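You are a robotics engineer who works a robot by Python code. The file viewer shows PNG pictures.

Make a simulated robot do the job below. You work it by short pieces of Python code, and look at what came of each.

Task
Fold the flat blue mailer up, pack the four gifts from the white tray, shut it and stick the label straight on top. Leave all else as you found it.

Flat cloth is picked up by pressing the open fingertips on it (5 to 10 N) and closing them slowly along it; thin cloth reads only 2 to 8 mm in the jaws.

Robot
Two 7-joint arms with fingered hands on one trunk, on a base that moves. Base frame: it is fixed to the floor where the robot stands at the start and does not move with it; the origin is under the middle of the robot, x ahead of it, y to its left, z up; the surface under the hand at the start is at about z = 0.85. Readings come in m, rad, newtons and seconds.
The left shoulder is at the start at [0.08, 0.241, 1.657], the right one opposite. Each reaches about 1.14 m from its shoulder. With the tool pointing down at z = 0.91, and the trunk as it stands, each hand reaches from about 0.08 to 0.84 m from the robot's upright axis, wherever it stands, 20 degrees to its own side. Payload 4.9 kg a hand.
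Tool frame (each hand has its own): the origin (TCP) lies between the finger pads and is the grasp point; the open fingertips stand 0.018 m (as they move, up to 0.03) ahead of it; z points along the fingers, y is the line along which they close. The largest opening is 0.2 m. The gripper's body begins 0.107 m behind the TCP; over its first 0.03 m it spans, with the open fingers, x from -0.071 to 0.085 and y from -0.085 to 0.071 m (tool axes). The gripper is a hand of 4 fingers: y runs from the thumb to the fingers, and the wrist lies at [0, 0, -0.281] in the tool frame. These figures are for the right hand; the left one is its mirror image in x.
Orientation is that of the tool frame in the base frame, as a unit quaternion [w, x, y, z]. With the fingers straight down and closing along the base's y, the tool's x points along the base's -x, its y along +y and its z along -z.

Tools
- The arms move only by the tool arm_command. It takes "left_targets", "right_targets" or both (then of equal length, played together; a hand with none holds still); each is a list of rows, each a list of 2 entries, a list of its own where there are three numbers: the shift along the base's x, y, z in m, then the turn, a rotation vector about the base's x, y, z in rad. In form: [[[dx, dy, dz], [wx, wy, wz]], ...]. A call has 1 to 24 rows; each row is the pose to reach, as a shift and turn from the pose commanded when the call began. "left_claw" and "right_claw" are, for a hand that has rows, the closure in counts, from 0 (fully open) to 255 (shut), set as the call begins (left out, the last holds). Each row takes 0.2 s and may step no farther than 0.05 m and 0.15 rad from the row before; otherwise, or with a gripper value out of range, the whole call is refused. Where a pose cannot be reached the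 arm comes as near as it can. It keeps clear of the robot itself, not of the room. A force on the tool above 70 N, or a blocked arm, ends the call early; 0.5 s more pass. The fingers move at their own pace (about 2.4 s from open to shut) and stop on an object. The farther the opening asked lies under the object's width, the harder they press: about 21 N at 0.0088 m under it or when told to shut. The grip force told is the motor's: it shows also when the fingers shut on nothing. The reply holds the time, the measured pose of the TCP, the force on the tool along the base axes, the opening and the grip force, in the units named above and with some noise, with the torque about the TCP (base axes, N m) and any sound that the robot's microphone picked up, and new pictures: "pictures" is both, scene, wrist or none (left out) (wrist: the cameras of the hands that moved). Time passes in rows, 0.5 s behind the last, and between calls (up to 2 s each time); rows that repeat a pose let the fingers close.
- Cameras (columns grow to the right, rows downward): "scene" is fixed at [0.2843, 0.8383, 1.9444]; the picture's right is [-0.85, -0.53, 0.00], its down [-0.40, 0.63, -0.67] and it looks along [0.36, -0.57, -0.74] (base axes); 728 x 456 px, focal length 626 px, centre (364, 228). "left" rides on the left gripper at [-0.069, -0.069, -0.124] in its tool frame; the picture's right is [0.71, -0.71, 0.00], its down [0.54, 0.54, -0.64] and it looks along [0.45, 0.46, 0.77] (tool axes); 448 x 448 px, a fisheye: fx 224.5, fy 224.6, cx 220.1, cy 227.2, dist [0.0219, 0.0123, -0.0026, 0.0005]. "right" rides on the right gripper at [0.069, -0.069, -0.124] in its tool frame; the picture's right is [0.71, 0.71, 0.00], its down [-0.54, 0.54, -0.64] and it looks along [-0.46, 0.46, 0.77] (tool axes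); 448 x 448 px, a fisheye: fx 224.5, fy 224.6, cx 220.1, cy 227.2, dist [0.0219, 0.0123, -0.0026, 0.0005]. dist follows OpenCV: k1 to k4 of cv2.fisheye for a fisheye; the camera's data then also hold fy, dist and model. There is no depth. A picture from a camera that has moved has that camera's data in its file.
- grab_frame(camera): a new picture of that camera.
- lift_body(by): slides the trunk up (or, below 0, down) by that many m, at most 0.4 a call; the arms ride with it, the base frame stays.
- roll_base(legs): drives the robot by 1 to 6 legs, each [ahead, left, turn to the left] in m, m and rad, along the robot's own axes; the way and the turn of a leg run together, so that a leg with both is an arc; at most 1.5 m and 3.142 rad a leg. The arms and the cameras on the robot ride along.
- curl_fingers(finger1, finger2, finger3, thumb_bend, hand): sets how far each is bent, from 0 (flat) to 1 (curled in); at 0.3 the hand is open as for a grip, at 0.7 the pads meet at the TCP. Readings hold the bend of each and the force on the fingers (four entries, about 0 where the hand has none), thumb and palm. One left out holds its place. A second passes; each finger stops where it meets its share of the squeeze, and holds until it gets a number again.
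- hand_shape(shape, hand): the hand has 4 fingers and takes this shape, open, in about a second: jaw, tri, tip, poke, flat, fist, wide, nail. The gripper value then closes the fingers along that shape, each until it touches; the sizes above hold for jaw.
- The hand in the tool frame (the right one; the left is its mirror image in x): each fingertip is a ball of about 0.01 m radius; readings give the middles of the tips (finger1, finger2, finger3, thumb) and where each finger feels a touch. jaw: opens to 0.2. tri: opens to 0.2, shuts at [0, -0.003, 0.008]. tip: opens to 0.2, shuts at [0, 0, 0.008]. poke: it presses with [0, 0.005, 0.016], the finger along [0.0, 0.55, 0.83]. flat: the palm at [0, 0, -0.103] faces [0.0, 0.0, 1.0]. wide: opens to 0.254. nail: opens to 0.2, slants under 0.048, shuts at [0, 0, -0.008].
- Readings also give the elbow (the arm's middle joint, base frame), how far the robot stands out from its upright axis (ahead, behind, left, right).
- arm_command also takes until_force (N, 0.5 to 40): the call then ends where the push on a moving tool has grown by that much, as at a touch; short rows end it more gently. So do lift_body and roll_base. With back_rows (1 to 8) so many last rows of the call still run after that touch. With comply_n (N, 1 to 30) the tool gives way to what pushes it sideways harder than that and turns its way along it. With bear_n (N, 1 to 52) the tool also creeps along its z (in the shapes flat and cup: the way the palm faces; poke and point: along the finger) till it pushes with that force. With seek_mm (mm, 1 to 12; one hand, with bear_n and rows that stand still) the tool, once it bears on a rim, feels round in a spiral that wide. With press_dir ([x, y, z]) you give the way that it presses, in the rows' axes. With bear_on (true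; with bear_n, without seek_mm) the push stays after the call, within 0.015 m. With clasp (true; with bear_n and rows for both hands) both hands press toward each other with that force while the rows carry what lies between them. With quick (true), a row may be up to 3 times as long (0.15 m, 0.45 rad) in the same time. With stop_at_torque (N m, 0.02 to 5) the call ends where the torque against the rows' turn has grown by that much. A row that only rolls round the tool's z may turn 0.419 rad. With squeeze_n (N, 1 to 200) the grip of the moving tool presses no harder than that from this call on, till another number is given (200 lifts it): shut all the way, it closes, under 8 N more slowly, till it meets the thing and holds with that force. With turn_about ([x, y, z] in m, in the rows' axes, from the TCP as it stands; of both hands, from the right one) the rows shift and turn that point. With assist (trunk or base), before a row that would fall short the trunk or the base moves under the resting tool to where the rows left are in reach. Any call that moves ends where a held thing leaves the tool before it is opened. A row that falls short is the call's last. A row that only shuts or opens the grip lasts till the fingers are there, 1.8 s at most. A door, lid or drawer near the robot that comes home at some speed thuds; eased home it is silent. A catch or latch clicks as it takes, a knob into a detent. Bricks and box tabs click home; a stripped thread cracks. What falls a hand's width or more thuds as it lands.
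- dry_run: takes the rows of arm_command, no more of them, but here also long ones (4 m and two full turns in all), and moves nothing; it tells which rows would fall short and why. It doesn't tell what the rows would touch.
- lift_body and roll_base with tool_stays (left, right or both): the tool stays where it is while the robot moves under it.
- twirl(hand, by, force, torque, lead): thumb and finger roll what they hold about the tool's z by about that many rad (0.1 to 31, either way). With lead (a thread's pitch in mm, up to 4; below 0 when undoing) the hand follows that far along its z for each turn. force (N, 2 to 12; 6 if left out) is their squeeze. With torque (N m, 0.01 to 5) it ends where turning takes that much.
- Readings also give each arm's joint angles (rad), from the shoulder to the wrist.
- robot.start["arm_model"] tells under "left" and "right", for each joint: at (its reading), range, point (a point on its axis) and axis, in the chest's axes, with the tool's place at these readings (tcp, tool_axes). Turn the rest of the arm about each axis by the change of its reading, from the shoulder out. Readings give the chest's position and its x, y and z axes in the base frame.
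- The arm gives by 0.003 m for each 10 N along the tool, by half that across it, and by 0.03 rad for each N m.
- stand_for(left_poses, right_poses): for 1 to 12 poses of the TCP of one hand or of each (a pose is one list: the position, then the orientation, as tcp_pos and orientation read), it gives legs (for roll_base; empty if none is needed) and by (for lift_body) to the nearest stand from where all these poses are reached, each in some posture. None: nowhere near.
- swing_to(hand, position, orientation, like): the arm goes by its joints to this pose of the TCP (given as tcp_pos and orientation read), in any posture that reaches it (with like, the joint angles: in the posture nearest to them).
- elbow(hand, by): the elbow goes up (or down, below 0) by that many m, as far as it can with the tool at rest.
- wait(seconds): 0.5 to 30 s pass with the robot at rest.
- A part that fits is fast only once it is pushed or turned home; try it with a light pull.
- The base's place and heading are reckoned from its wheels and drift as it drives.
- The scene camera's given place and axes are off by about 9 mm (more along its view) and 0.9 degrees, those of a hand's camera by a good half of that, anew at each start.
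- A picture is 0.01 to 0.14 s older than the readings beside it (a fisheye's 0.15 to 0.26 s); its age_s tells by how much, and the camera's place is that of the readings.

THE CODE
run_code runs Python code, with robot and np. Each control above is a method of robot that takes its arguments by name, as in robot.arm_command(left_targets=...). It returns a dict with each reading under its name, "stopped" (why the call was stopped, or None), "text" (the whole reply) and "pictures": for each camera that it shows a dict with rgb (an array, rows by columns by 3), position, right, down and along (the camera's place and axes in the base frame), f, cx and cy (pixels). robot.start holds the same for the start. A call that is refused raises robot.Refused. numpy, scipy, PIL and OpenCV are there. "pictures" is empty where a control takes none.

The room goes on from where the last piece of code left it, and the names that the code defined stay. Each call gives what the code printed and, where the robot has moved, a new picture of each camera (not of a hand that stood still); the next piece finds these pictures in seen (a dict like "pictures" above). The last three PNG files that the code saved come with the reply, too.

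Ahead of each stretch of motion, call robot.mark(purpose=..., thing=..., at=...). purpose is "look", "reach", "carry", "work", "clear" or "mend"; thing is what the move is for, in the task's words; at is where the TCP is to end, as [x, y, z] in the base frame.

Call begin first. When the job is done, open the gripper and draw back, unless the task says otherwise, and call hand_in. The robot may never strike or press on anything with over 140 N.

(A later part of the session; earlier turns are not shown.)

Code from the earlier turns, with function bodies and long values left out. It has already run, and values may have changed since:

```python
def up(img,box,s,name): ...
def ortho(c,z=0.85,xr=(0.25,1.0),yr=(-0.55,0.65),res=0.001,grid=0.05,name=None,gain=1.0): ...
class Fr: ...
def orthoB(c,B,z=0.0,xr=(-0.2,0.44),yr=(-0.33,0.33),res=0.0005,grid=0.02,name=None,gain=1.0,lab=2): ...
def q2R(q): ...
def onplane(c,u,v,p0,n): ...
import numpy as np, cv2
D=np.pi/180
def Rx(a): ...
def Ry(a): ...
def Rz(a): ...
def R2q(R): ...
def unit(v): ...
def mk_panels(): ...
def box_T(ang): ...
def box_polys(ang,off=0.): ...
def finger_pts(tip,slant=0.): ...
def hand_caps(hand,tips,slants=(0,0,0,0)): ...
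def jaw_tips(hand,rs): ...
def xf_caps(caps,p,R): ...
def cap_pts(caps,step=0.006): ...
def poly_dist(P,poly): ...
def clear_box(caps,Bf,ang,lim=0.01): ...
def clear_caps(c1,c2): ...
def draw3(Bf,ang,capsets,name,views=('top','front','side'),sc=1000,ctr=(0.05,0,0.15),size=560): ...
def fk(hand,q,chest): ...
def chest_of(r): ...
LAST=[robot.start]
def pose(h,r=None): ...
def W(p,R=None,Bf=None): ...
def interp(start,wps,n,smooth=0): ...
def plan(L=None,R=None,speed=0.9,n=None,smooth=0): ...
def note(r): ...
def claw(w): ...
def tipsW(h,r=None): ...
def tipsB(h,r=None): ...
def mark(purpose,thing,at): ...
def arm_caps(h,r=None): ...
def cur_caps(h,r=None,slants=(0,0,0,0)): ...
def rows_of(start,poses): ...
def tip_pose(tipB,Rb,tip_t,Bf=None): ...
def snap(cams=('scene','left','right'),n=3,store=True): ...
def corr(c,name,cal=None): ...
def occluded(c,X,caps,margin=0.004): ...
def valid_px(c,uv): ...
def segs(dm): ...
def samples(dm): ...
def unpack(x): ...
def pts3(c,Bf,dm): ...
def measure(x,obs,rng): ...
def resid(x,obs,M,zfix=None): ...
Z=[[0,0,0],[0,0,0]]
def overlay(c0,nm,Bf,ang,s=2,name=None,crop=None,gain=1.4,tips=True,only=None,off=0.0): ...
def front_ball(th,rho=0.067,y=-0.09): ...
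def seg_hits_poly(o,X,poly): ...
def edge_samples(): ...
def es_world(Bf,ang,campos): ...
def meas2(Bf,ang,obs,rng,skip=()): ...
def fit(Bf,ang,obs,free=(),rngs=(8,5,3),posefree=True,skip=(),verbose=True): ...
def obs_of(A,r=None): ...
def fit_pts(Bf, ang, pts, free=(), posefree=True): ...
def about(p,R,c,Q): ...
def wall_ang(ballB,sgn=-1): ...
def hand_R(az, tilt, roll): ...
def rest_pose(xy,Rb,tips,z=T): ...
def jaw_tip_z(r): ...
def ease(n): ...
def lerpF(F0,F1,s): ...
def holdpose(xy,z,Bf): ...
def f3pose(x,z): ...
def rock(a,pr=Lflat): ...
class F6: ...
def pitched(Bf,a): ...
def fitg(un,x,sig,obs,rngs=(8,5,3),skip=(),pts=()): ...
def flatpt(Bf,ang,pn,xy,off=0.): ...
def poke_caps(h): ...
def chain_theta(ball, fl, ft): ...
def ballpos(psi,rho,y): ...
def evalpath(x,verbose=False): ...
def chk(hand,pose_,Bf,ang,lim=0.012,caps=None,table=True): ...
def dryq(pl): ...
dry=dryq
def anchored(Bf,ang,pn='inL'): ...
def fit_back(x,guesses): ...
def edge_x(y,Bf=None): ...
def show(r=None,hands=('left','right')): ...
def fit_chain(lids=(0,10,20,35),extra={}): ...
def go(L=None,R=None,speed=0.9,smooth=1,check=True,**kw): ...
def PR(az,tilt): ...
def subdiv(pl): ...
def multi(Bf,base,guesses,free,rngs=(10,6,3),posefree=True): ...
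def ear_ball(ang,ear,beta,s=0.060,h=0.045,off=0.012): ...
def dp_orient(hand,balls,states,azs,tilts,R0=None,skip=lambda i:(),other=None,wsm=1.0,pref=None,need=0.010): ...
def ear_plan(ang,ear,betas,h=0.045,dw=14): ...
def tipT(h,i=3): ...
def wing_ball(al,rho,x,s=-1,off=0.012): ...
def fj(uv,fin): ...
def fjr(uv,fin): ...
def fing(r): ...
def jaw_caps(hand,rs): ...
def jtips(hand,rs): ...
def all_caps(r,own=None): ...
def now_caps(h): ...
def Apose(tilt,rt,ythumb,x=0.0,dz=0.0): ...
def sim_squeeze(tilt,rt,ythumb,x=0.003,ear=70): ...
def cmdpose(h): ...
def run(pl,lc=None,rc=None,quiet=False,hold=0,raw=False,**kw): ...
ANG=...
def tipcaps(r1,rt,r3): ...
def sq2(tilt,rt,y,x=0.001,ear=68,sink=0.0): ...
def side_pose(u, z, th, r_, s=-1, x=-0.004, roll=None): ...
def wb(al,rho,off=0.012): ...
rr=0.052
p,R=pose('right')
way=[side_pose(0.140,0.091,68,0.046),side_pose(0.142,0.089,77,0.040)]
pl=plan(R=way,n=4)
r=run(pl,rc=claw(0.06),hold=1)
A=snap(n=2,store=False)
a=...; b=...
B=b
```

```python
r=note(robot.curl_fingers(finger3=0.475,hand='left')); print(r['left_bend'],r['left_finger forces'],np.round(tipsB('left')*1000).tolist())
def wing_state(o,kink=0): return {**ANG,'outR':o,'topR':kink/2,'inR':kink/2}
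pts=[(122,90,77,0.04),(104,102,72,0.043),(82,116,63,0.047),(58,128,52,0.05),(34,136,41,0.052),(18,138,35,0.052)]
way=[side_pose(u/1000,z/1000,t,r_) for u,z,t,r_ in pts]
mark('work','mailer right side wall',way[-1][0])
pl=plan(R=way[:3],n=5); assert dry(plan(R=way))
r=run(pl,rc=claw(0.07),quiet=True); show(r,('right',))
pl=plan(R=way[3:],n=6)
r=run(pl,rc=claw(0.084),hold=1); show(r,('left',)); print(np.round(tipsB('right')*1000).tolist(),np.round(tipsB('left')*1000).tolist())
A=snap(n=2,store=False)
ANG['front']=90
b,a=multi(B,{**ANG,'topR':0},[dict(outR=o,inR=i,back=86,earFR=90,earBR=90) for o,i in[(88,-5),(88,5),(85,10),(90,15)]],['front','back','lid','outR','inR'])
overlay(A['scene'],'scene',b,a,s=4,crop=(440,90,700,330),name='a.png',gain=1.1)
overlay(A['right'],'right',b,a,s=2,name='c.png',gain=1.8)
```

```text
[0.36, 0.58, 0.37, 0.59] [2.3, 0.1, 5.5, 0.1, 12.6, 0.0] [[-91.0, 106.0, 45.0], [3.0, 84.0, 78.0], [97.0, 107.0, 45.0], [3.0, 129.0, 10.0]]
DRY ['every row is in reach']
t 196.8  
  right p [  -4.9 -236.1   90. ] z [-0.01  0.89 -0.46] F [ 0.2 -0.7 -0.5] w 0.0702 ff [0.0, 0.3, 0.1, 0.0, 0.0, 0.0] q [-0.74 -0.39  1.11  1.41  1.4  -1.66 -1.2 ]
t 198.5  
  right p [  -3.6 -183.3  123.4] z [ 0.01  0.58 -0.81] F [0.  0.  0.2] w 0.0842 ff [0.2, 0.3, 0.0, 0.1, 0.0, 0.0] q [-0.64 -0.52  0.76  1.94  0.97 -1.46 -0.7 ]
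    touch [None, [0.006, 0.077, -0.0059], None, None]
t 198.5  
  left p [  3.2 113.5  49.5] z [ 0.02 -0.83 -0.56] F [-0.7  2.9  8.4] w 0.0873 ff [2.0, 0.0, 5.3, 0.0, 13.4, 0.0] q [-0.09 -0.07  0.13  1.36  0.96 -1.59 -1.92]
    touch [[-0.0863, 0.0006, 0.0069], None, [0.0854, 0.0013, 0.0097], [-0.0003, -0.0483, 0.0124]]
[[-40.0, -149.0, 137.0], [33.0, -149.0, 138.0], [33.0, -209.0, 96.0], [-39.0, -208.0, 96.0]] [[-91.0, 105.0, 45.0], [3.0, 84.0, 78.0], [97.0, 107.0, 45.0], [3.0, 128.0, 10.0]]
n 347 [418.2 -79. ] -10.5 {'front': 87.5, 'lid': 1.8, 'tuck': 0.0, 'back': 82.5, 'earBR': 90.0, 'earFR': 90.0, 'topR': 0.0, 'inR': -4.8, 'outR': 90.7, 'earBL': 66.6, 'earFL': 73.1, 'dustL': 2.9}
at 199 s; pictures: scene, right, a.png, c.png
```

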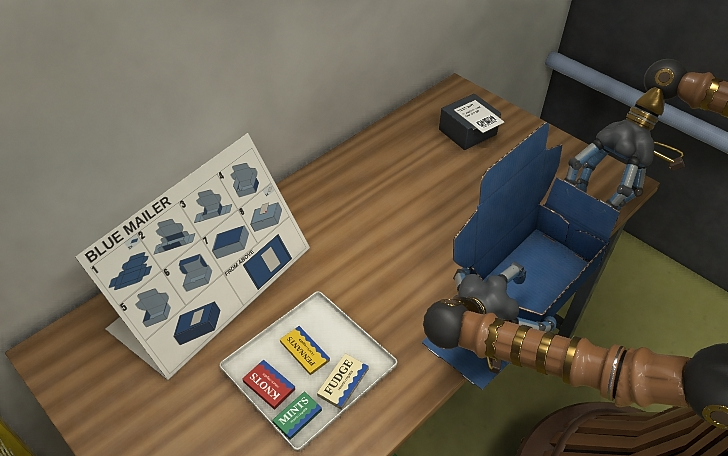

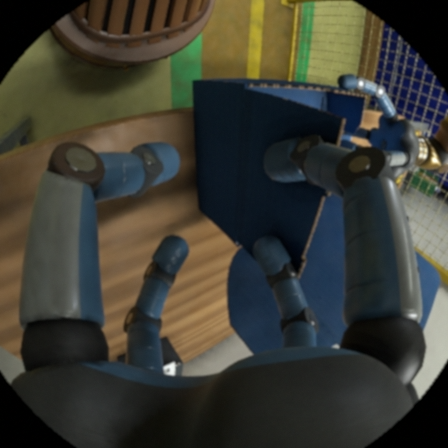

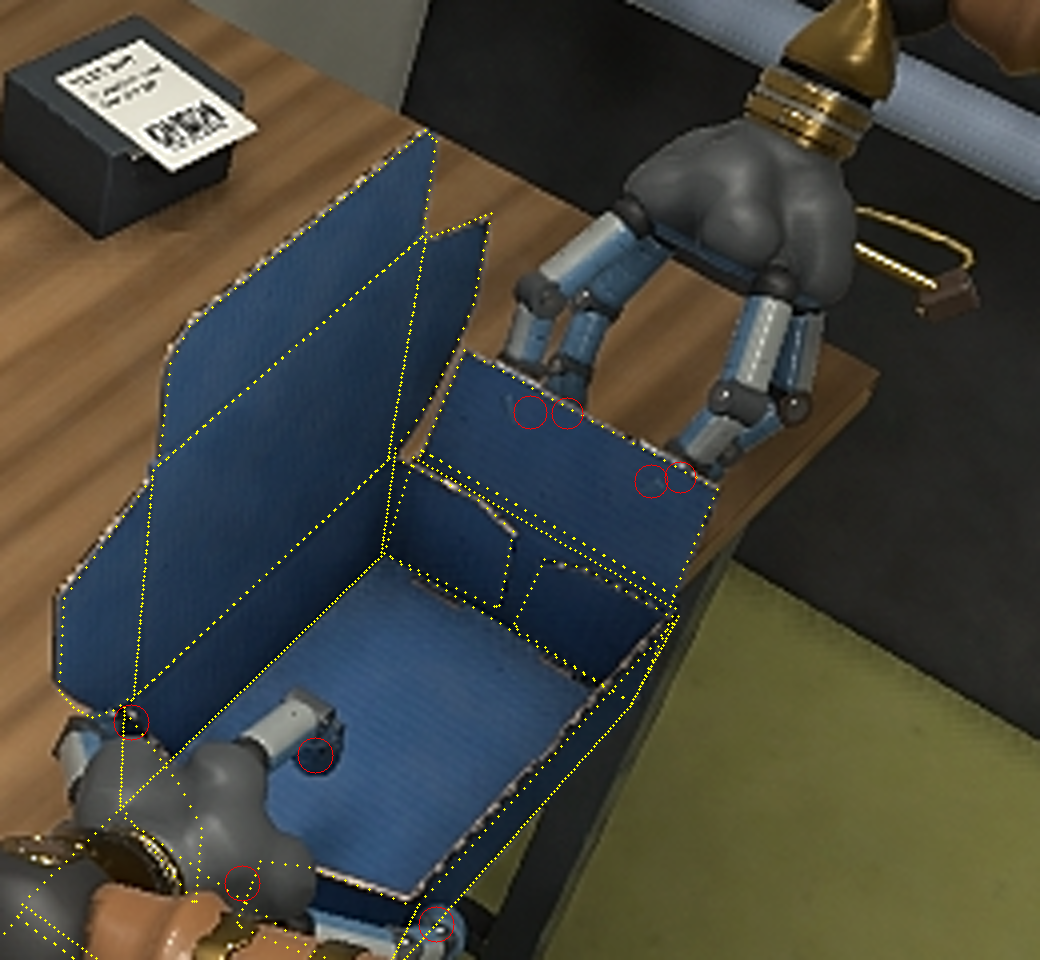

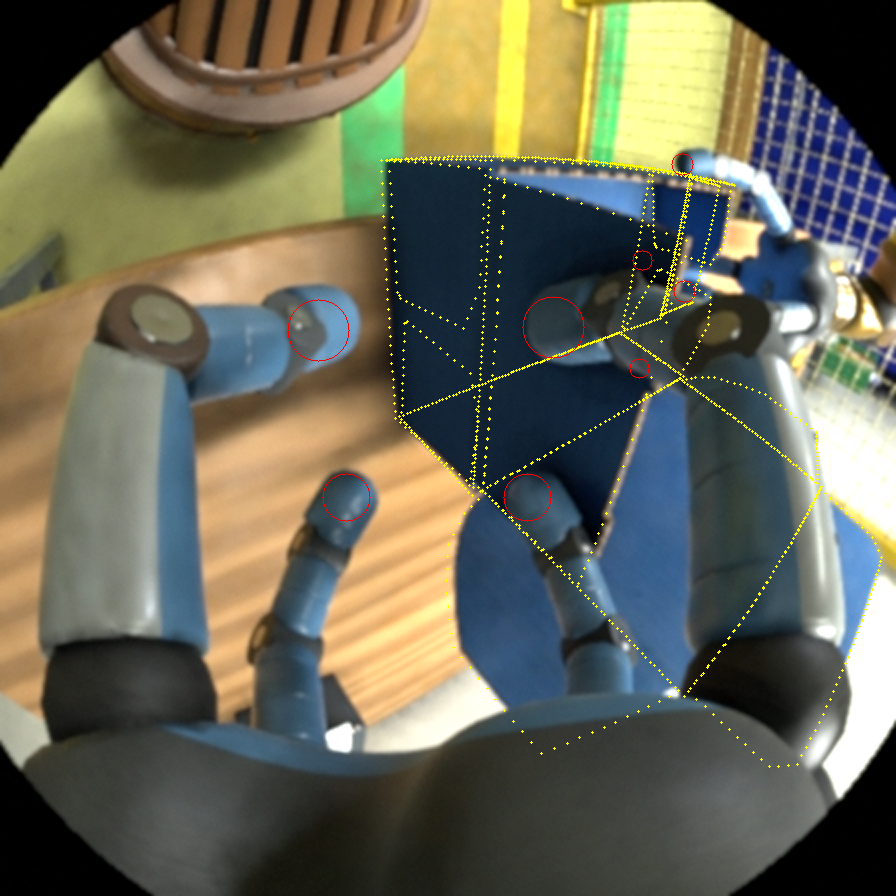

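```python
B=b; ANG.update(a); ANG['front']=90
def pin(phi,s_=0.048,off=0.012):
    f1=min(phi*0.65,90)*D; f=phi*D
    H=np.array([-0.007*np.sin(f1),0.0835+0.007*np.cos(f1)])
    return H+s_*np.array([-np.sin(f),np.cos(f)])+off*np.array([np.cos(f),np.sin(f)])
seq=[(0,35),(15,35),(30,35),(45,34),(60,33),(72,32),(85,31)]
way=[side_pose(*pin(f),t,rr,x=-0.002) for f,t in seq]
for (f,t),q in zip(seq,way):
    tp=B.l(q[0]+(q[1]@jtips('right',rr).T).T)
    print(f,np.round(tp[[0,3]]*1000).tolist(),chk('right',q,B,{**ANG,'outR':90,'topR':min(f*.65,90),'inR':f-min(f*.65,90)},caps=jaw_caps('right',rr),lim=0.012))
pl=plan(R=way,n=12); assert dry(pl)
r=run(pl,hold=1); show(r,('left',)); print(np.round(tipsB('right')*1000).tolist(),np.round(tipsB('left')*1000).tolist())
A=snap(n=2,store=False)
b,a=multi(B,ANG,[dict(outR=o,topR=t,inR=i) for o,t,i in[(90,55,30),(90,80,10),(95,60,20),(90,45,45)]],['front','back','lid','outR','inR'])
overlay(A['scene'],'scene',b,a,s=4,crop=(440,90,700,330),name='a.png',gain=1.1)
overlay(A['right'],'right',b,a,s=2,name='c.png',gain=1.8)
```

```text
0 [[-39.0, -143.0, 139.0], [-39.0, -203.0, 96.0]] {'inR': (-0.0, 2)}
15 [[-39.0, -129.0, 140.0], [-39.0, -189.0, 98.0]] {'inR': (-0.1, 6)}
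30 [[-39.0, -115.0, 138.0], [-39.0, -175.0, 95.0]] {'inR': (-0.2, 2)}
45 [[-39.0, -102.0, 132.0], [-39.0, -163.0, 91.0]] {'inR': (-0.3, 6)}
60 [[-39.0, -91.0, 123.0], [-39.0, -153.0, 83.0]] {'outR': (9.7, 10), 'topR': (9.7, 10), 'inR': (-0.4, 2)}
72 [[-39.0, -84.0, 115.0], [-39.0, -146.0, 76.0]] {'earFR': (6.3, 14), 'earBR': (6.3, 10), 'outR': (3.3, 14), 'topR': (5.3, 14), 'inR': (-0.4, 2)}
85 [[-39.0, -78.0, 104.0], [-39.0, -142.0, 66.0]] {'earFR': (1.5, 14), 'earBR': (1.5, 10), 'outR': (-1.5, 10), 'topR': (8.6, 10), 'inR': (-0.5, 2)}
DRY ['every row is in reach']
t 201.6  
  right p [   0.3 -115.1   91.7] z [ 0.    0.51 -0.86] F [-0.7 -3.   4.2] w 0.0853 ff [1.4, 1.2, 2.1, 0.0, 1.0, 0.1] q [-0.69 -0.48  0.61  1.92  0.79 -1.37 -0.54]
    touch [[0.0517, -0.0057, 0.0192], [-0.0049, 0.0516, 0.0207], [-0.0525, 0.0037, 0.0192], [0.0051, -0.0463, 0.0122]]
t 201.6  
  left p [  3.3 113.8  49.5] z [ 0.02 -0.83 -0.56] F [ 0.5  1.7 10. ] w 0.0873 ff [1.9, 0.0, 5.0, 0.0, 15.3, 0.1] q [-0.09 -0.07  0.13  1.36  0.96 -1.59 -1.92]
    touch [[-0.0862, 0.0002, 0.0073], None, [0.0839, 0.0011, 0.0099], [-0.0007, -0.0477, 0.0115]]
[[-37.0, -79.0, 103.0], [37.0, -78.0, 104.0], [36.0, -144.0, 66.0], [-36.0, -143.0, 66.0]] [[-91.0, 105.0, 45.0], [3.0, 84.0, 78.0], [96.0, 107.0, 44.0], [3.0, 129.0, 10.0]]
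n 344 [418.1 -79.8] -10.5 {'front': 87.6, 'lid': 1.8, 'tuck': 0.0, 'back': 83.0, 'earBR': 90.0, 'earFR': 90.0, 'topR': 80.0, 'inR': 2.4, 'outR': 89.8, 'earBL': 66.6, 'earFL': 73.1, 'dustL': 2.9}
at 202 s; pictures: scene, right, a.png, c.png
```

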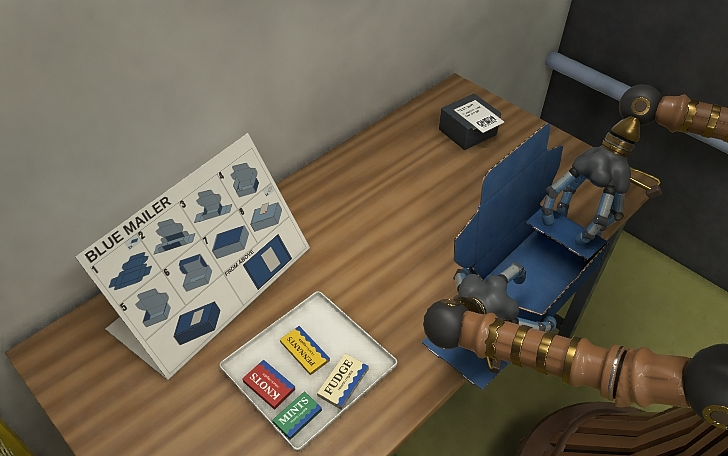

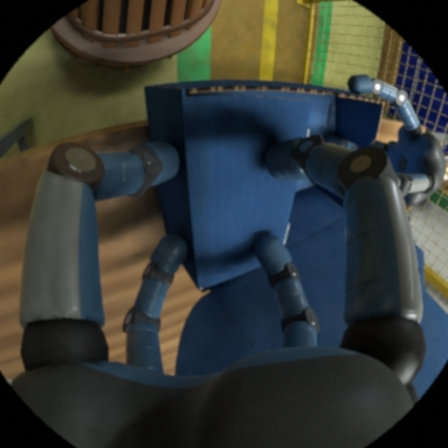

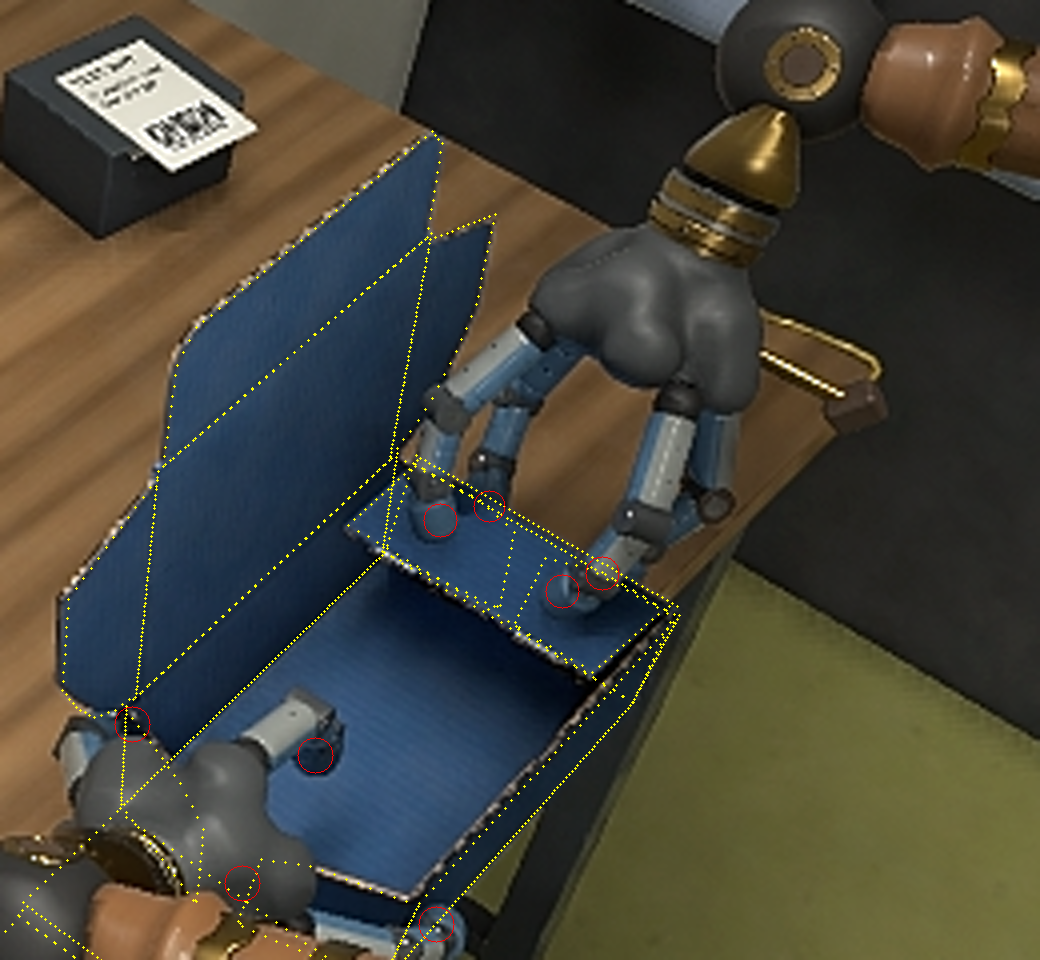

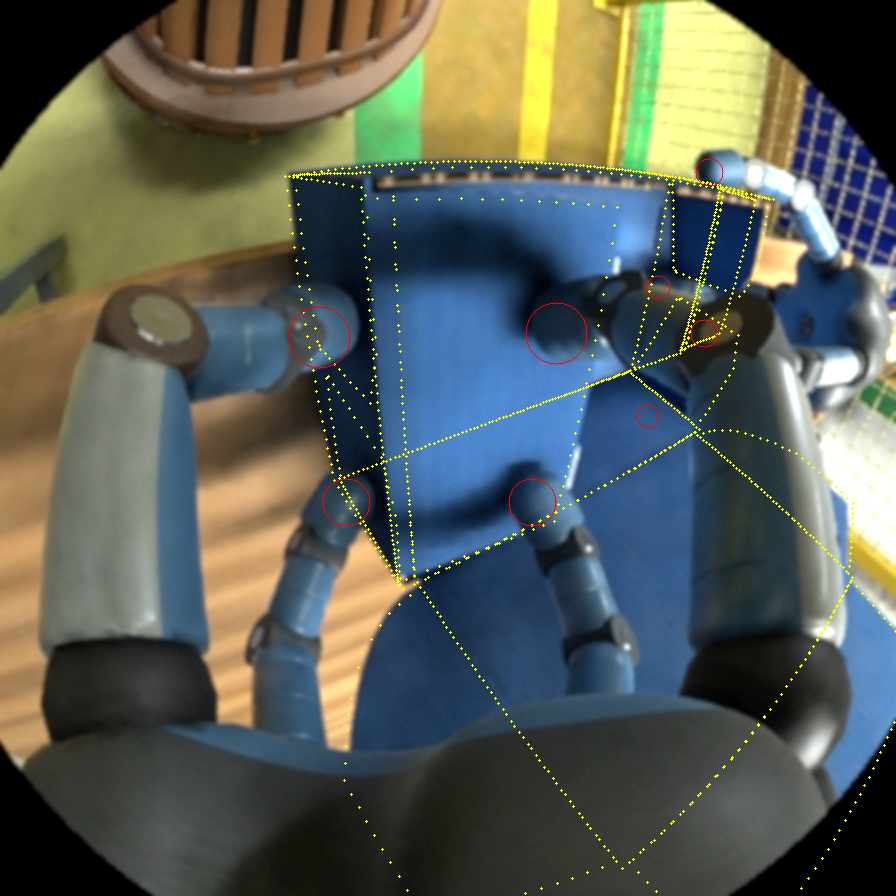

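```python
B=b; ANG.update(a); ANG['front']=90
def out_pose(z_in,th,r_,uo=0.012,s=-1,x=-0.001,roll=None):
    return side_pose(uo-1.4142*r_*np.cos(th*D),z_in,th,r_,s,x,roll)
way=[out_pose(z/1000,t,rr) for z,t in[(95,26),(86,22),(74,20),(62,18)]]
for q in way: print(np.round(B.l(q[0]+(q[1]@jtips('right',rr).T).T)[[0,3]]*1000).tolist(),chk('right',q,B,{**ANG,'outR':90,'topR':90,'inR':90},caps=jaw_caps('right',rr),lim=0.012))
pl=plan(R=way,n=8); assert dry(pl)
r=run(pl,hold=1,until_force=8); show(r,('left',)); print(np.round(tipsB('right')*1000).tolist(),np.round(tipsB('left')*1000).tolist())
A=snap(n=2,store=False)
overlay(A['scene'],'scene',B,None,s=4,crop=(440,90,700,330),name='a.png',gain=1.1)
overlay(A['right'],'right',B,None,s=2,name='c.png',gain=1.5)
```

```text
[[-38.0, -77.0, 95.0], [-38.0, -143.0, 63.0]] {'earFR': (3.0, 14), 'earBR': (3.0, 10), 'outR': (0.0, 10), 'topR': (12.0, 10), 'inR': (8.0, 10)}
[[-38.0, -75.0, 86.0], [-38.0, -143.0, 58.0]] {'earFR': (3.0, 14), 'earBR': (3.0, 10), 'outR': (0.0, 14), 'inR': (8.0, 14)}
[[-38.0, -74.0, 74.0], [-38.0, -143.0, 49.0]] {'earFR': (3.0, 14), 'earBR': (3.0, 10), 'outR': (0.0, 14), 'inR': (8.0, 14)}
[[-38.0, -73.0, 62.0], [-38.0, -143.0, 39.0]] {'earFR': (3.0, 14), 'earBR': (3.0, 10), 'outR': (0.0, 10), 'inR': (8.0, 10)}
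DRY ['every row is in reach']
t 204.2  
  right p [  -3.6 -109.1   60.7] z [-0.    0.31 -0.95] F [-0.7 -1.2  3.3] w 0.0847 ff [1.0, 1.2, 1.1, 0.0, 0.5, 0.1] q [-0.74 -0.44  0.53  1.92  0.51 -1.4  -0.39]
    touch [[0.0507, -0.0065, 0.02], [-0.0047, 0.0515, 0.0208], [-0.045, 0.0061, 0.0107], [0.0057, -0.0456, 0.0113]]
t 204.2  
  left p [  3.1 114.6  49.6] z [ 0.02 -0.83 -0.56] F [-0.6  1.3  7.8] w 0.0873 ff [1.8, 0.0, 5.0, 0.1, 16.5, 0.1] q [-0.09 -0.07  0.13  1.37  0.96 -1.59 -1.92]
    touch [[-0.0861, 0.0005, 0.0072], None, [0.0851, 0.0014, 0.0101], [0.0004, -0.0479, 0.0103]]
[[-41.0, -71.0, 64.0], [32.0, -72.0, 65.0], [33.0, -141.0, 42.0], [-40.0, -142.0, 42.0]] [[-91.0, 107.0, 45.0], [3.0, 85.0, 78.0], [95.0, 107.0, 43.0], [3.0, 129.0, 10.0]]
at 204 s; pictures: scene, right, a.png, c.png
```

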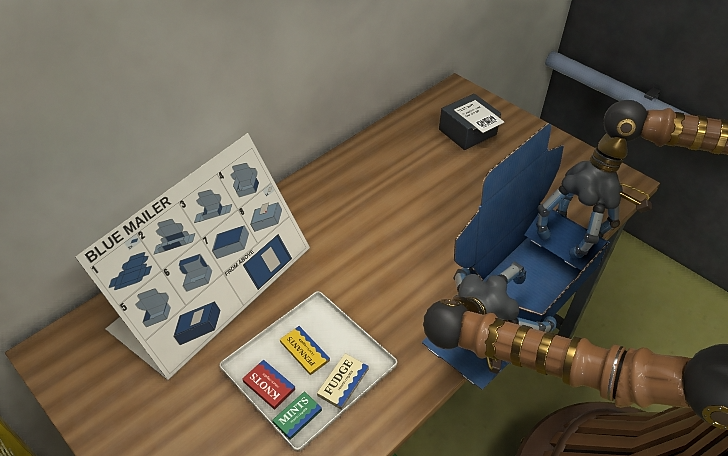

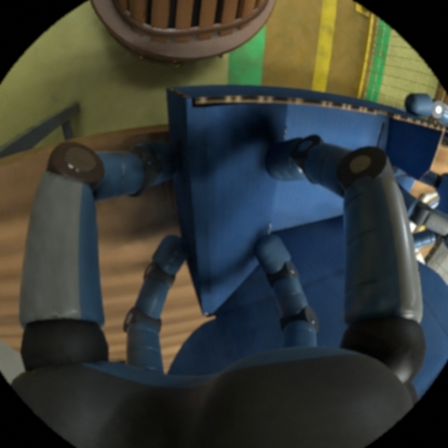

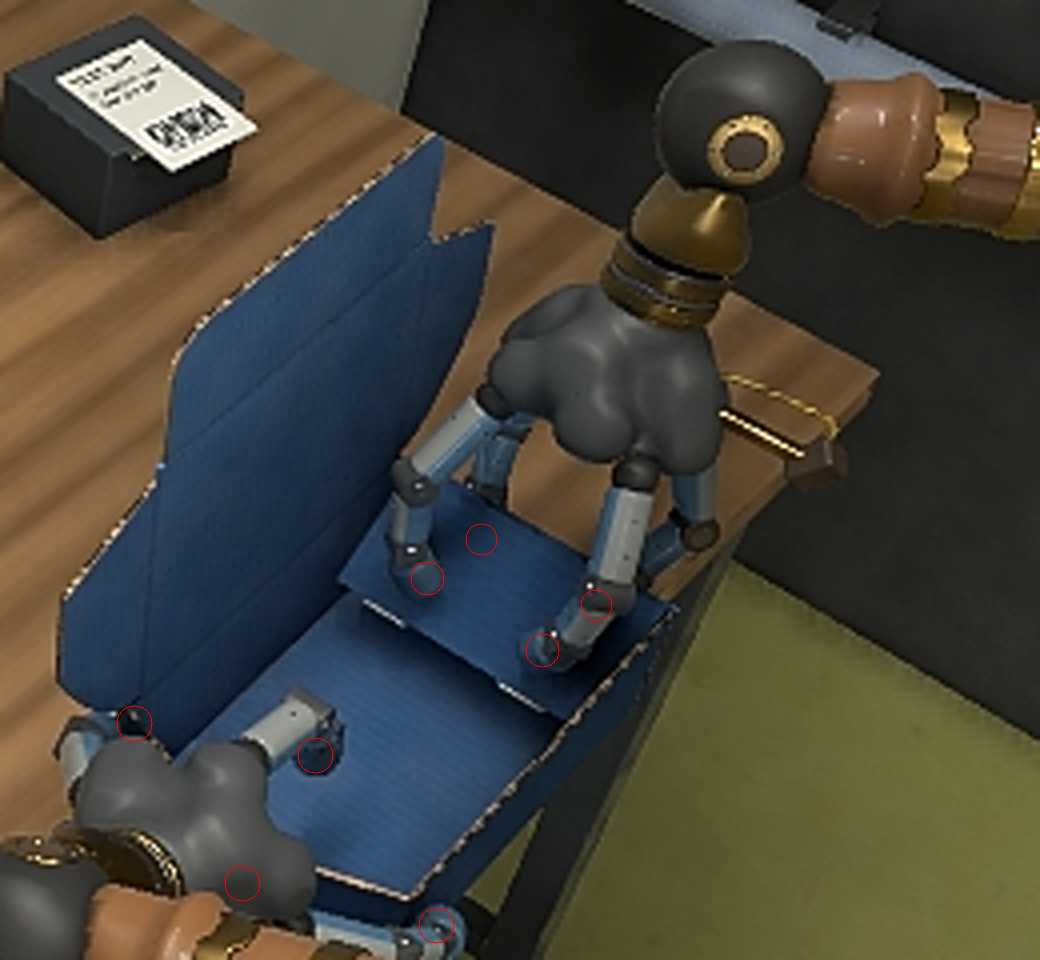

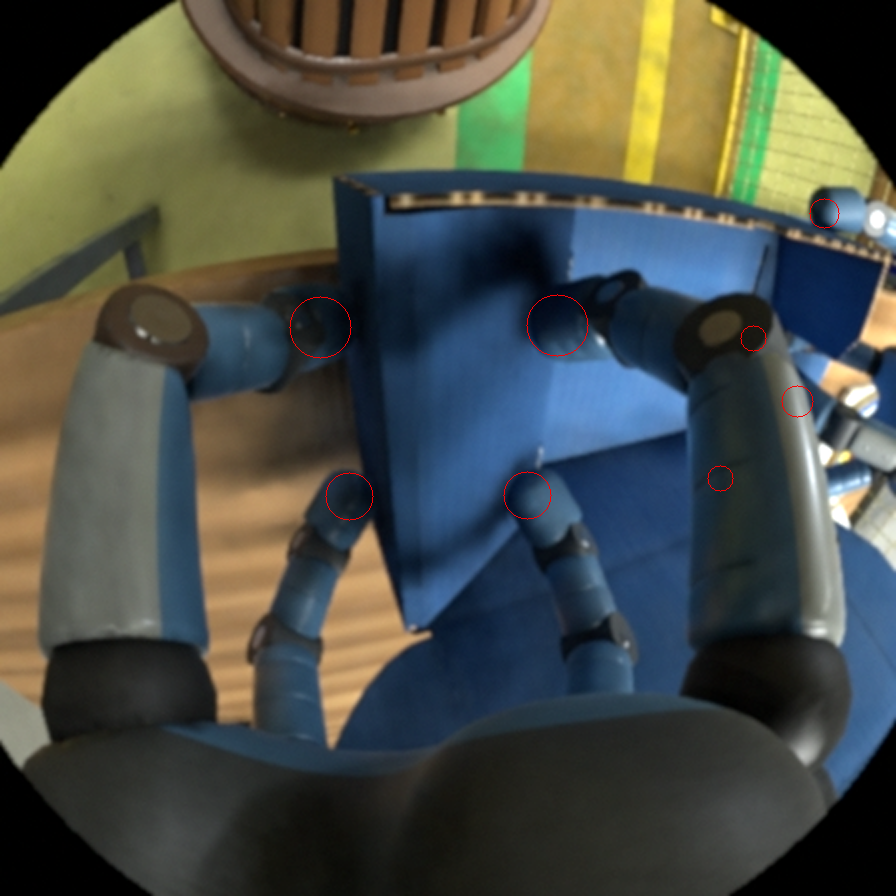

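```python
for z,t,r_,n in[(49,12,0.04,3),(40,5,0.03,3)]:
    q=out_pose(z/1000,t,r_,uo=0.011)
    r=run(plan(R=[q],n=n),rc=claw(2*r_-0.02),hold=1,until_force=12); print(np.round(tipsB('right')*1000).tolist(),r['right_gripper_force'])
    if r['stopped'] or abs(r['right_grip_width']-(2*r_-0.02))>0.006: break
show(r,('left',))
```

```text
t 205.5 stopped in row 4 (right hand): the held thing left the tool; the commanded pose is now the 
  right p [  -1.6 -113.5   53.7] z [-0.    0.23 -0.97] F [-0.2  1.3  0.7] w 0.0784 ff [0.6, 1.0, 0.0, 0.0, 0.1, 0.1] q [-0.76 -0.42  0.52  1.91  0.41 -1.44 -0.35]
    touch [[0.0434, -0.0049, 0.018], [-0.005, 0.043, 0.0183], None, None]
[[-33.0, -80.0, 54.0], [29.0, -81.0, 55.0], [30.0, -143.0, 39.0], [-35.0, -144.0, 39.0]] 4.9
t 205.5 stopped in row 4 (right hand): the held thing left the tool; the commanded pose is now the 
  left p [  3.2 114.8  49.9] z [ 0.02 -0.83 -0.56] F [-0.   0.1  2.5] w 0.0873 ff [1.9, 0.1, 5.2, 0.1, 9.9, 0.0] q [-0.09 -0.07  0.13  1.37  0.96 -1.58 -1.91]
    touch [[-0.0858, 0.0007, 0.0066], None, [0.0842, 0.0016, 0.0099], [-0.0005, -0.0481, 0.0109]]
at 206 s; pictures: scene, right
```

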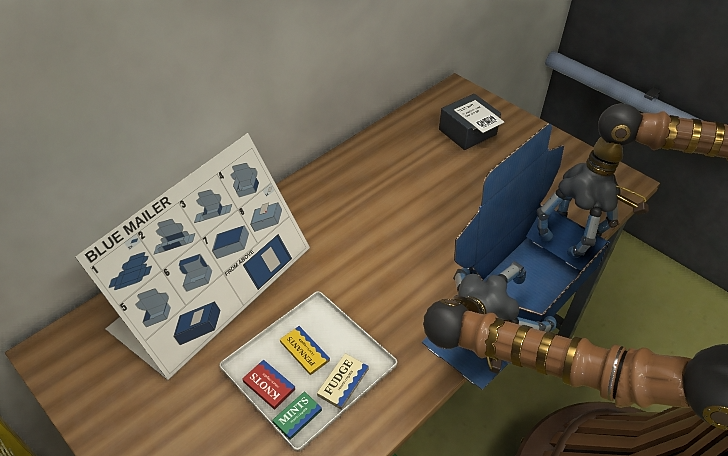

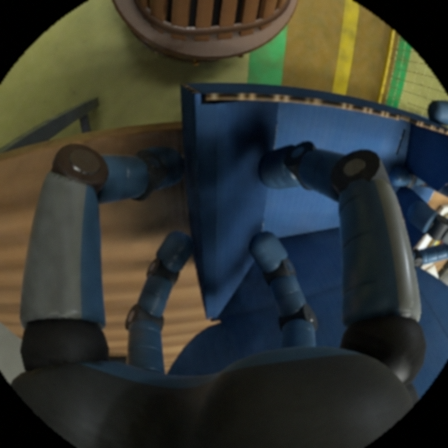

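```python
def step(hand,q,n=3,c=None,**kw):
    for k in range(3):
        key='rc' if hand=='right' else 'lc'
        try:
            r=run(plan(**{hand[0].upper():[q]},n=n),**({key:c} if c is not None else {}),**kw)
        except RuntimeError as e:
            if 'held thing left' not in str(e): raise
            r=LAST[0]
        if not (r['stopped'] and 'held thing left' in r['stopped']): break
        n=max(1,n-1)
    print('   ',np.round(tipsB(hand)*1000).tolist(),r[hand+'_gripper_force']); return r
r=step('right',out_pose(0.044,8,0.035,uo=0.011),n=3,c=claw(0.045),hold=1,until_force=12)
```

```text
t 209.1  
  right p [   1.  -118.5   48.5] z [ 0.    0.14 -0.99] F [0.1 1.1 1.2] w 0.0782 ff [0.7, 1.1, 0.0, 0.0, 0.0, 0.0] q [-0.78 -0.4   0.5   1.9   0.31 -1.47 -0.29]
    touch [[0.0432, -0.0049, 0.0181], [-0.005, 0.0418, 0.0174], None, None]
    [[-30.0, -86.0, 46.0], [31.0, -86.0, 47.0], [33.0, -150.0, 37.0], [-33.0, -150.0, 36.0]] 5.7
at 209 s; pictures: scene, right
```

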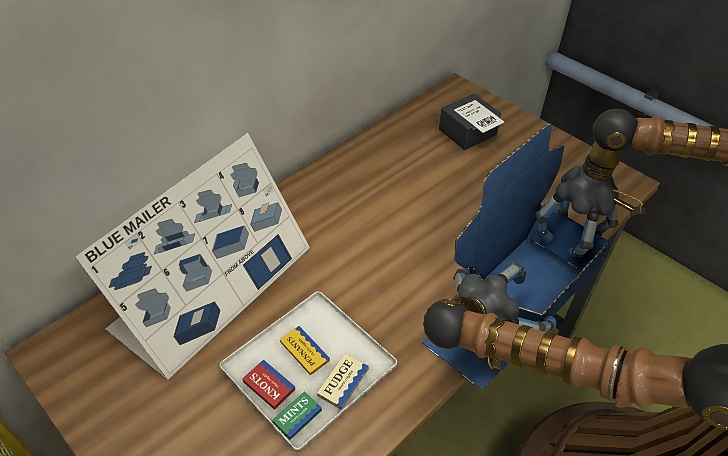

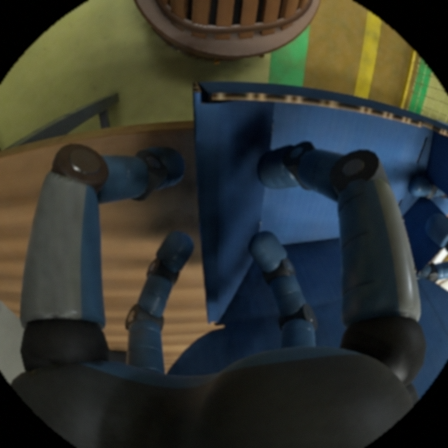

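```python
qF=W([0.0,-0.1265,0.044],hand_R(-90,0,-45))
r=step('right',qF,n=4,c=255,hold=4)
print(r['text'][-300:] if 'sound' in r['text'] else 'no sound'); show(r,('left',))
```

```text
t 213.0  
  right p [  -0.7 -126.9   43.8] z [ 0.  0. -1.] F [-0.1  1.5  1.3] w 0.0781 ff [1.1, 0.8, 0.0, 0.0, 0.0, 0.1] q [-0.82 -0.38  0.47  1.88  0.17 -1.54 -0.23]
    touch [[0.0424, -0.0048, 0.0163], [-0.0045, 0.0411, 0.0164], None, None]
    [[-32.0, -94.0, 37.0], [29.0, -95.0, 37.0], [31.0, -159.0, 37.0], [-34.0, -160.0, 36.0]] 4.9
no sound
t 213.0  
  left p [  1.9 114.3  50.1] z [ 0.02 -0.83 -0.56] F [-0.1 -0.6  3. ] w 0.0873 ff [1.9, 0.0, 5.0, 0.0, 10.2, 0.1] q [-0.09 -0.07  0.13  1.37  0.96 -1.59 -1.91]
    touch [[-0.0863, -0.0008, 0.0074], None, [0.0836, 0.0011, 0.0108], [0.0001, -0.0481, 0.0114]]
at 213 s; pictures: scene, right
```

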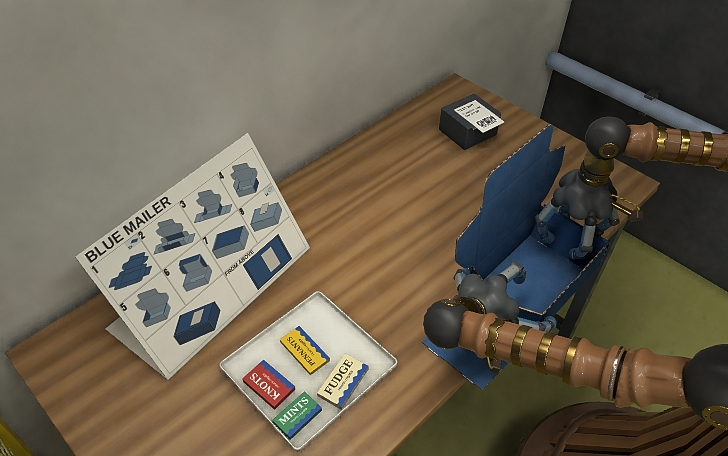

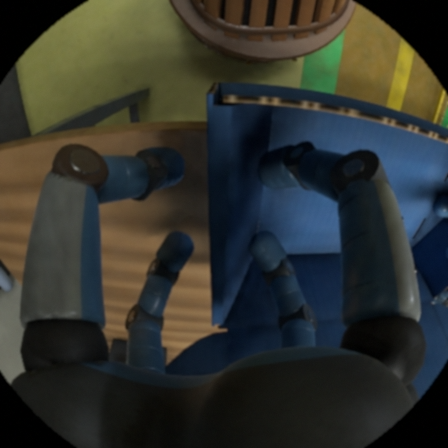

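```python
def snd(r):
    s=[l for l in r['text'].split('\n') if any(w in l.lower() for w in('sound','click','heard','thud','microphone'))]
    if s: print('SOUND',s)
r=note(robot.curl_fingers(finger1=0.75,finger2=0.75,finger3=0.75,thumb_bend=0.75,hand='right')); snd(r)
last=None
for i in range(5):
    print(r['t'],r['right_bend'],r['right_finger forces'],r['right_force'],np.round(tipsB('right')*1000).tolist())
    if r['right_bend']==last: break
    last=r['right_bend']; r=note(robot.wait(seconds=1.0)); snd(r)
show(r)
```

```text
216.5 [0.57, 0.58, 0.61, 0.65] [1.2, 0.9, 0.1, 0.1, 0.1, 0.0] [0.2, 2.3, 0.2] [[-32.0, -98.0, 36.0], [29.0, -98.0, 35.0], [22.0, -149.0, 34.0], [-17.0, -143.0, 34.0]]
217.5 [0.57, 0.58, 0.61, 0.65] [1.1, 0.9, 0.0, 0.0, 0.1, 0.0] [0.4, 2.0, 0.8] [[-32.0, -98.0, 36.0], [29.0, -98.0, 35.0], [22.0, -149.0, 34.0], [-17.0, -143.0, 34.0]]
t 217.5  
  left p [  1.9 114.3  50.1] z [ 0.02 -0.83 -0.56] F [ 0.4 -0.8  3. ] w 0.0873 ff [1.9, 0.0, 5.0, 0.0, 10.2, 0.1] q [-0.09 -0.07  0.13  1.37  0.96 -1.59 -1.91]
    touch [[-0.0859, 0.0002, 0.0067], None, [0.0849, 0.0009, 0.0102], [0.0003, -0.0484, 0.0103]]
  right p [  -0.8 -127.    43.7] z [ 0.  0. -1.] F [-0.3  2.   0.7] w 0.0323 ff [1.1, 0.9, 0.0, 0.0, 0.1, 0.0] q [-0.82 -0.38  0.47  1.88  0.17 -1.54 -0.23]
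    touch [[0.0375, -0.006, 0.0124], [-0.0056, 0.0363, 0.0124], None, None]
at 217 s; pictures: scene, right
```

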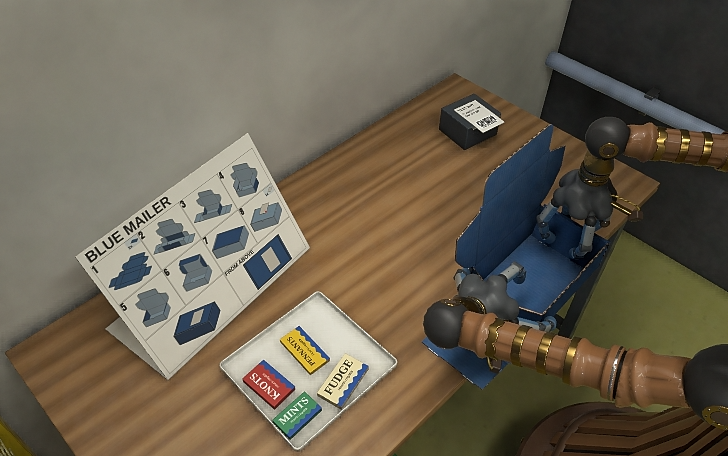

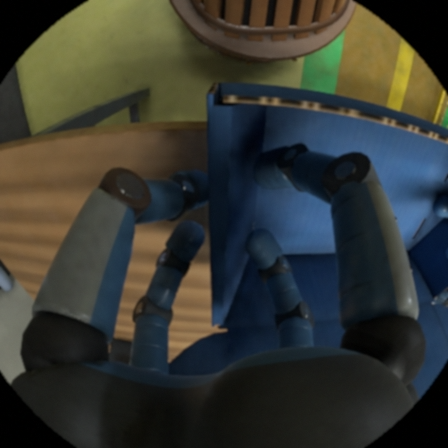

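```python
r=note(robot.arm_command(right_targets=[Z]*6,right_claw=255,squeeze_n=200)); snd(r)
show(r); print(r['right_gripper_force'],r['right_shape'],r['right_bend'],np.round(tipsB('right')*1000).tolist())
```

```text
t 219.1  
  left p [  2.6 116.3  50. ] z [ 0.02 -0.83 -0.56] F [-0.1  0.3  3.2] w 0.0876 ff [2.0, 0.0, 4.9, 0.0, 9.8, 0.1] q [-0.09 -0.07  0.13  1.37  0.96 -1.59 -1.91]
    touch [[-0.0863, 0.0002, 0.0074], None, [0.0838, 0.0003, 0.0094], [-0.0006, -0.0497, 0.011]]
  right p [  -1.7 -131.    43. ] z [ 0. -0. -1.] F [-0.1 -0.6  0.7] w 0.0321 ff [5.3, 5.2, 14.1, 0.1, 11.2, 0.1] q [-0.82 -0.38  0.47  1.88  0.17 -1.54 -0.24]
    touch [[0.019, -0.0025, 0.0019], [-0.0029, 0.0178, 0.0023], [-0.0058, 0.0004, 0.0038], [0.0008, -0.0069, 0.0039]]
21.2 jaw [0.67, 0.67, 0.71, 0.66] [[-17.0, -113.0, 41.0], [15.0, -113.0, 42.0], [5.0, -140.0, 40.0], [-10.0, -139.0, 39.0]]
at 219 s; pictures: scene
```

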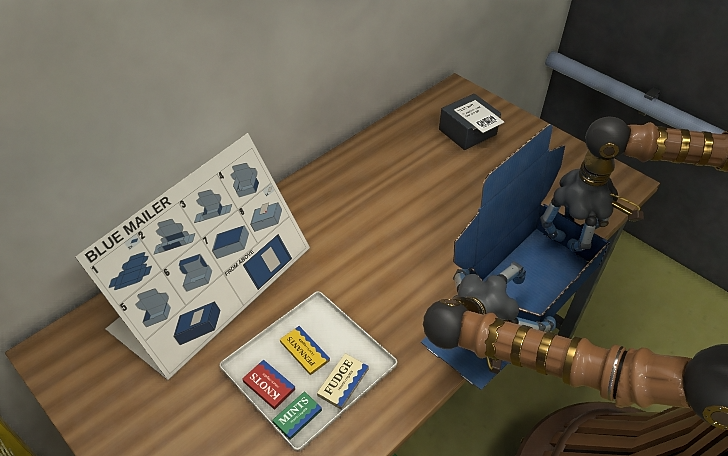

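```python
print(r['text'])
A=snap(n=2,store=False)
ANG.update(outR=90,topR=90,inR=88)
b,a=multi(B,ANG,[dict()],['front','back','lid','outR'])
overlay(A['scene'],'scene',b,None,s=6,crop=(490,170,650,320),name='a.png',gain=1.3,tips=False)
overlay(A['right'],'right',b,a,s=2,name='c.png',gain=1.8)
overlay(A['left'],'left',b,a,s=2,name='b.png',gain=1.5)
```

```text
t: 219.1
left_tcp_pos: [0.4419, 0.034, 0.901]
left_orientation: [0.468, 0.88, -0.072, -0.037]
left_force: [0.8, 3.5, 4.4]
left_mean force: [-0.07, 0.28, 3.16]
left_moment: [0.11, 0.06, 0.08]
left_grip_width: 0.0876
left_gripper_force: 8.9
left_shape: fingers
left_bend: [0.36, 0.58, 0.37, 0.58]
left_finger forces: [2.0, 0.0, 4.9, 0.0, 9.8, 0.1]
left_fingertips: [[-0.0939, -0.001, 0.007], [-0.0004, 0.0403, 0.0088], [0.0907, 0.0002, 0.0109], [0.0004, -0.0402, 0.0086]]
left_touch: [[-0.0863, 0.0002, 0.0074], -, [0.0838, 0.0003, 0.0094], [-0.0006, -0.0497, 0.011]]
left_joint angles: [-0.089, -0.068, 0.133, 1.372, 0.956, -1.588, -1.911]
left_elbow: [0.0889, 0.2462, 1.2096]
right_tcp_pos: [0.3925, -0.2083, 0.894]
right_orientation: [0.001, 0.465, 0.885, 0.0]
right_force: [-1.0, -4.7, -0.4]
right_mean force: [-0.2, -0.62, 0.68]
right_moment: [-0.06, 0.02, -0.05]
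right_grip_width: 0.0321
right_gripper_force: 21.2
right_shape: jaw
right_bend: [0.67, 0.67, 0.71, 0.66]
right_finger forces: [5.3, 5.2, 14.1, 0.1, 11.2, 0.1]
right_fingertips: [[0.0239, 0.0019, 0.0023], [0.001, 0.024, 0.0014], [-0.0113, -0.0012, 0.0026], [-0.0001, -0.0118, 0.0038]]
right_touch: [[0.019, -0.0025, 0.0019], [-0.0029, 0.0178, 0.0023], [-0.0058, 0.0004, 0.0038], [0.0008, -0.0069, 0.0039]]
right_joint angles: [-0.817, -0.377, 0.473, 1.883, 0.168, -1.543, -0.236]
right_elbow: [0.0066, -0.3492, 1.2277]
right joints allow a turn about the tool's z of: [3.491, -3.491]
trunk travel left (down, up): [-0.674, 0.166]
robot x, y, heading: [0.0048, -0.0037, -0.005]
stands out: [0.557, 0.3, 0.325, 0.426]
chest position: [0.0039, -0.0011, 1.6564]
chest axes: [[1.0, -0.0001, -0.0016], [0.0001, 1.0, 0.0005], [0.0016, -0.0005, 1.0]]
n 272 [419.3 -77.2] -10.7 {'front': 87.1, 'lid': 1.1, 'tuck': 0.0, 'back': 84.6, 'earBR': 90.0, 'earFR': 90.0, 'topR': 90.0, 'inR': 88.0, 'outR': 89.6, 'earBL': 66.6, 'earFL': 73.1, 'dustL': 2.9}
at 219 s; pictures: a.png, c.png, b.png
```

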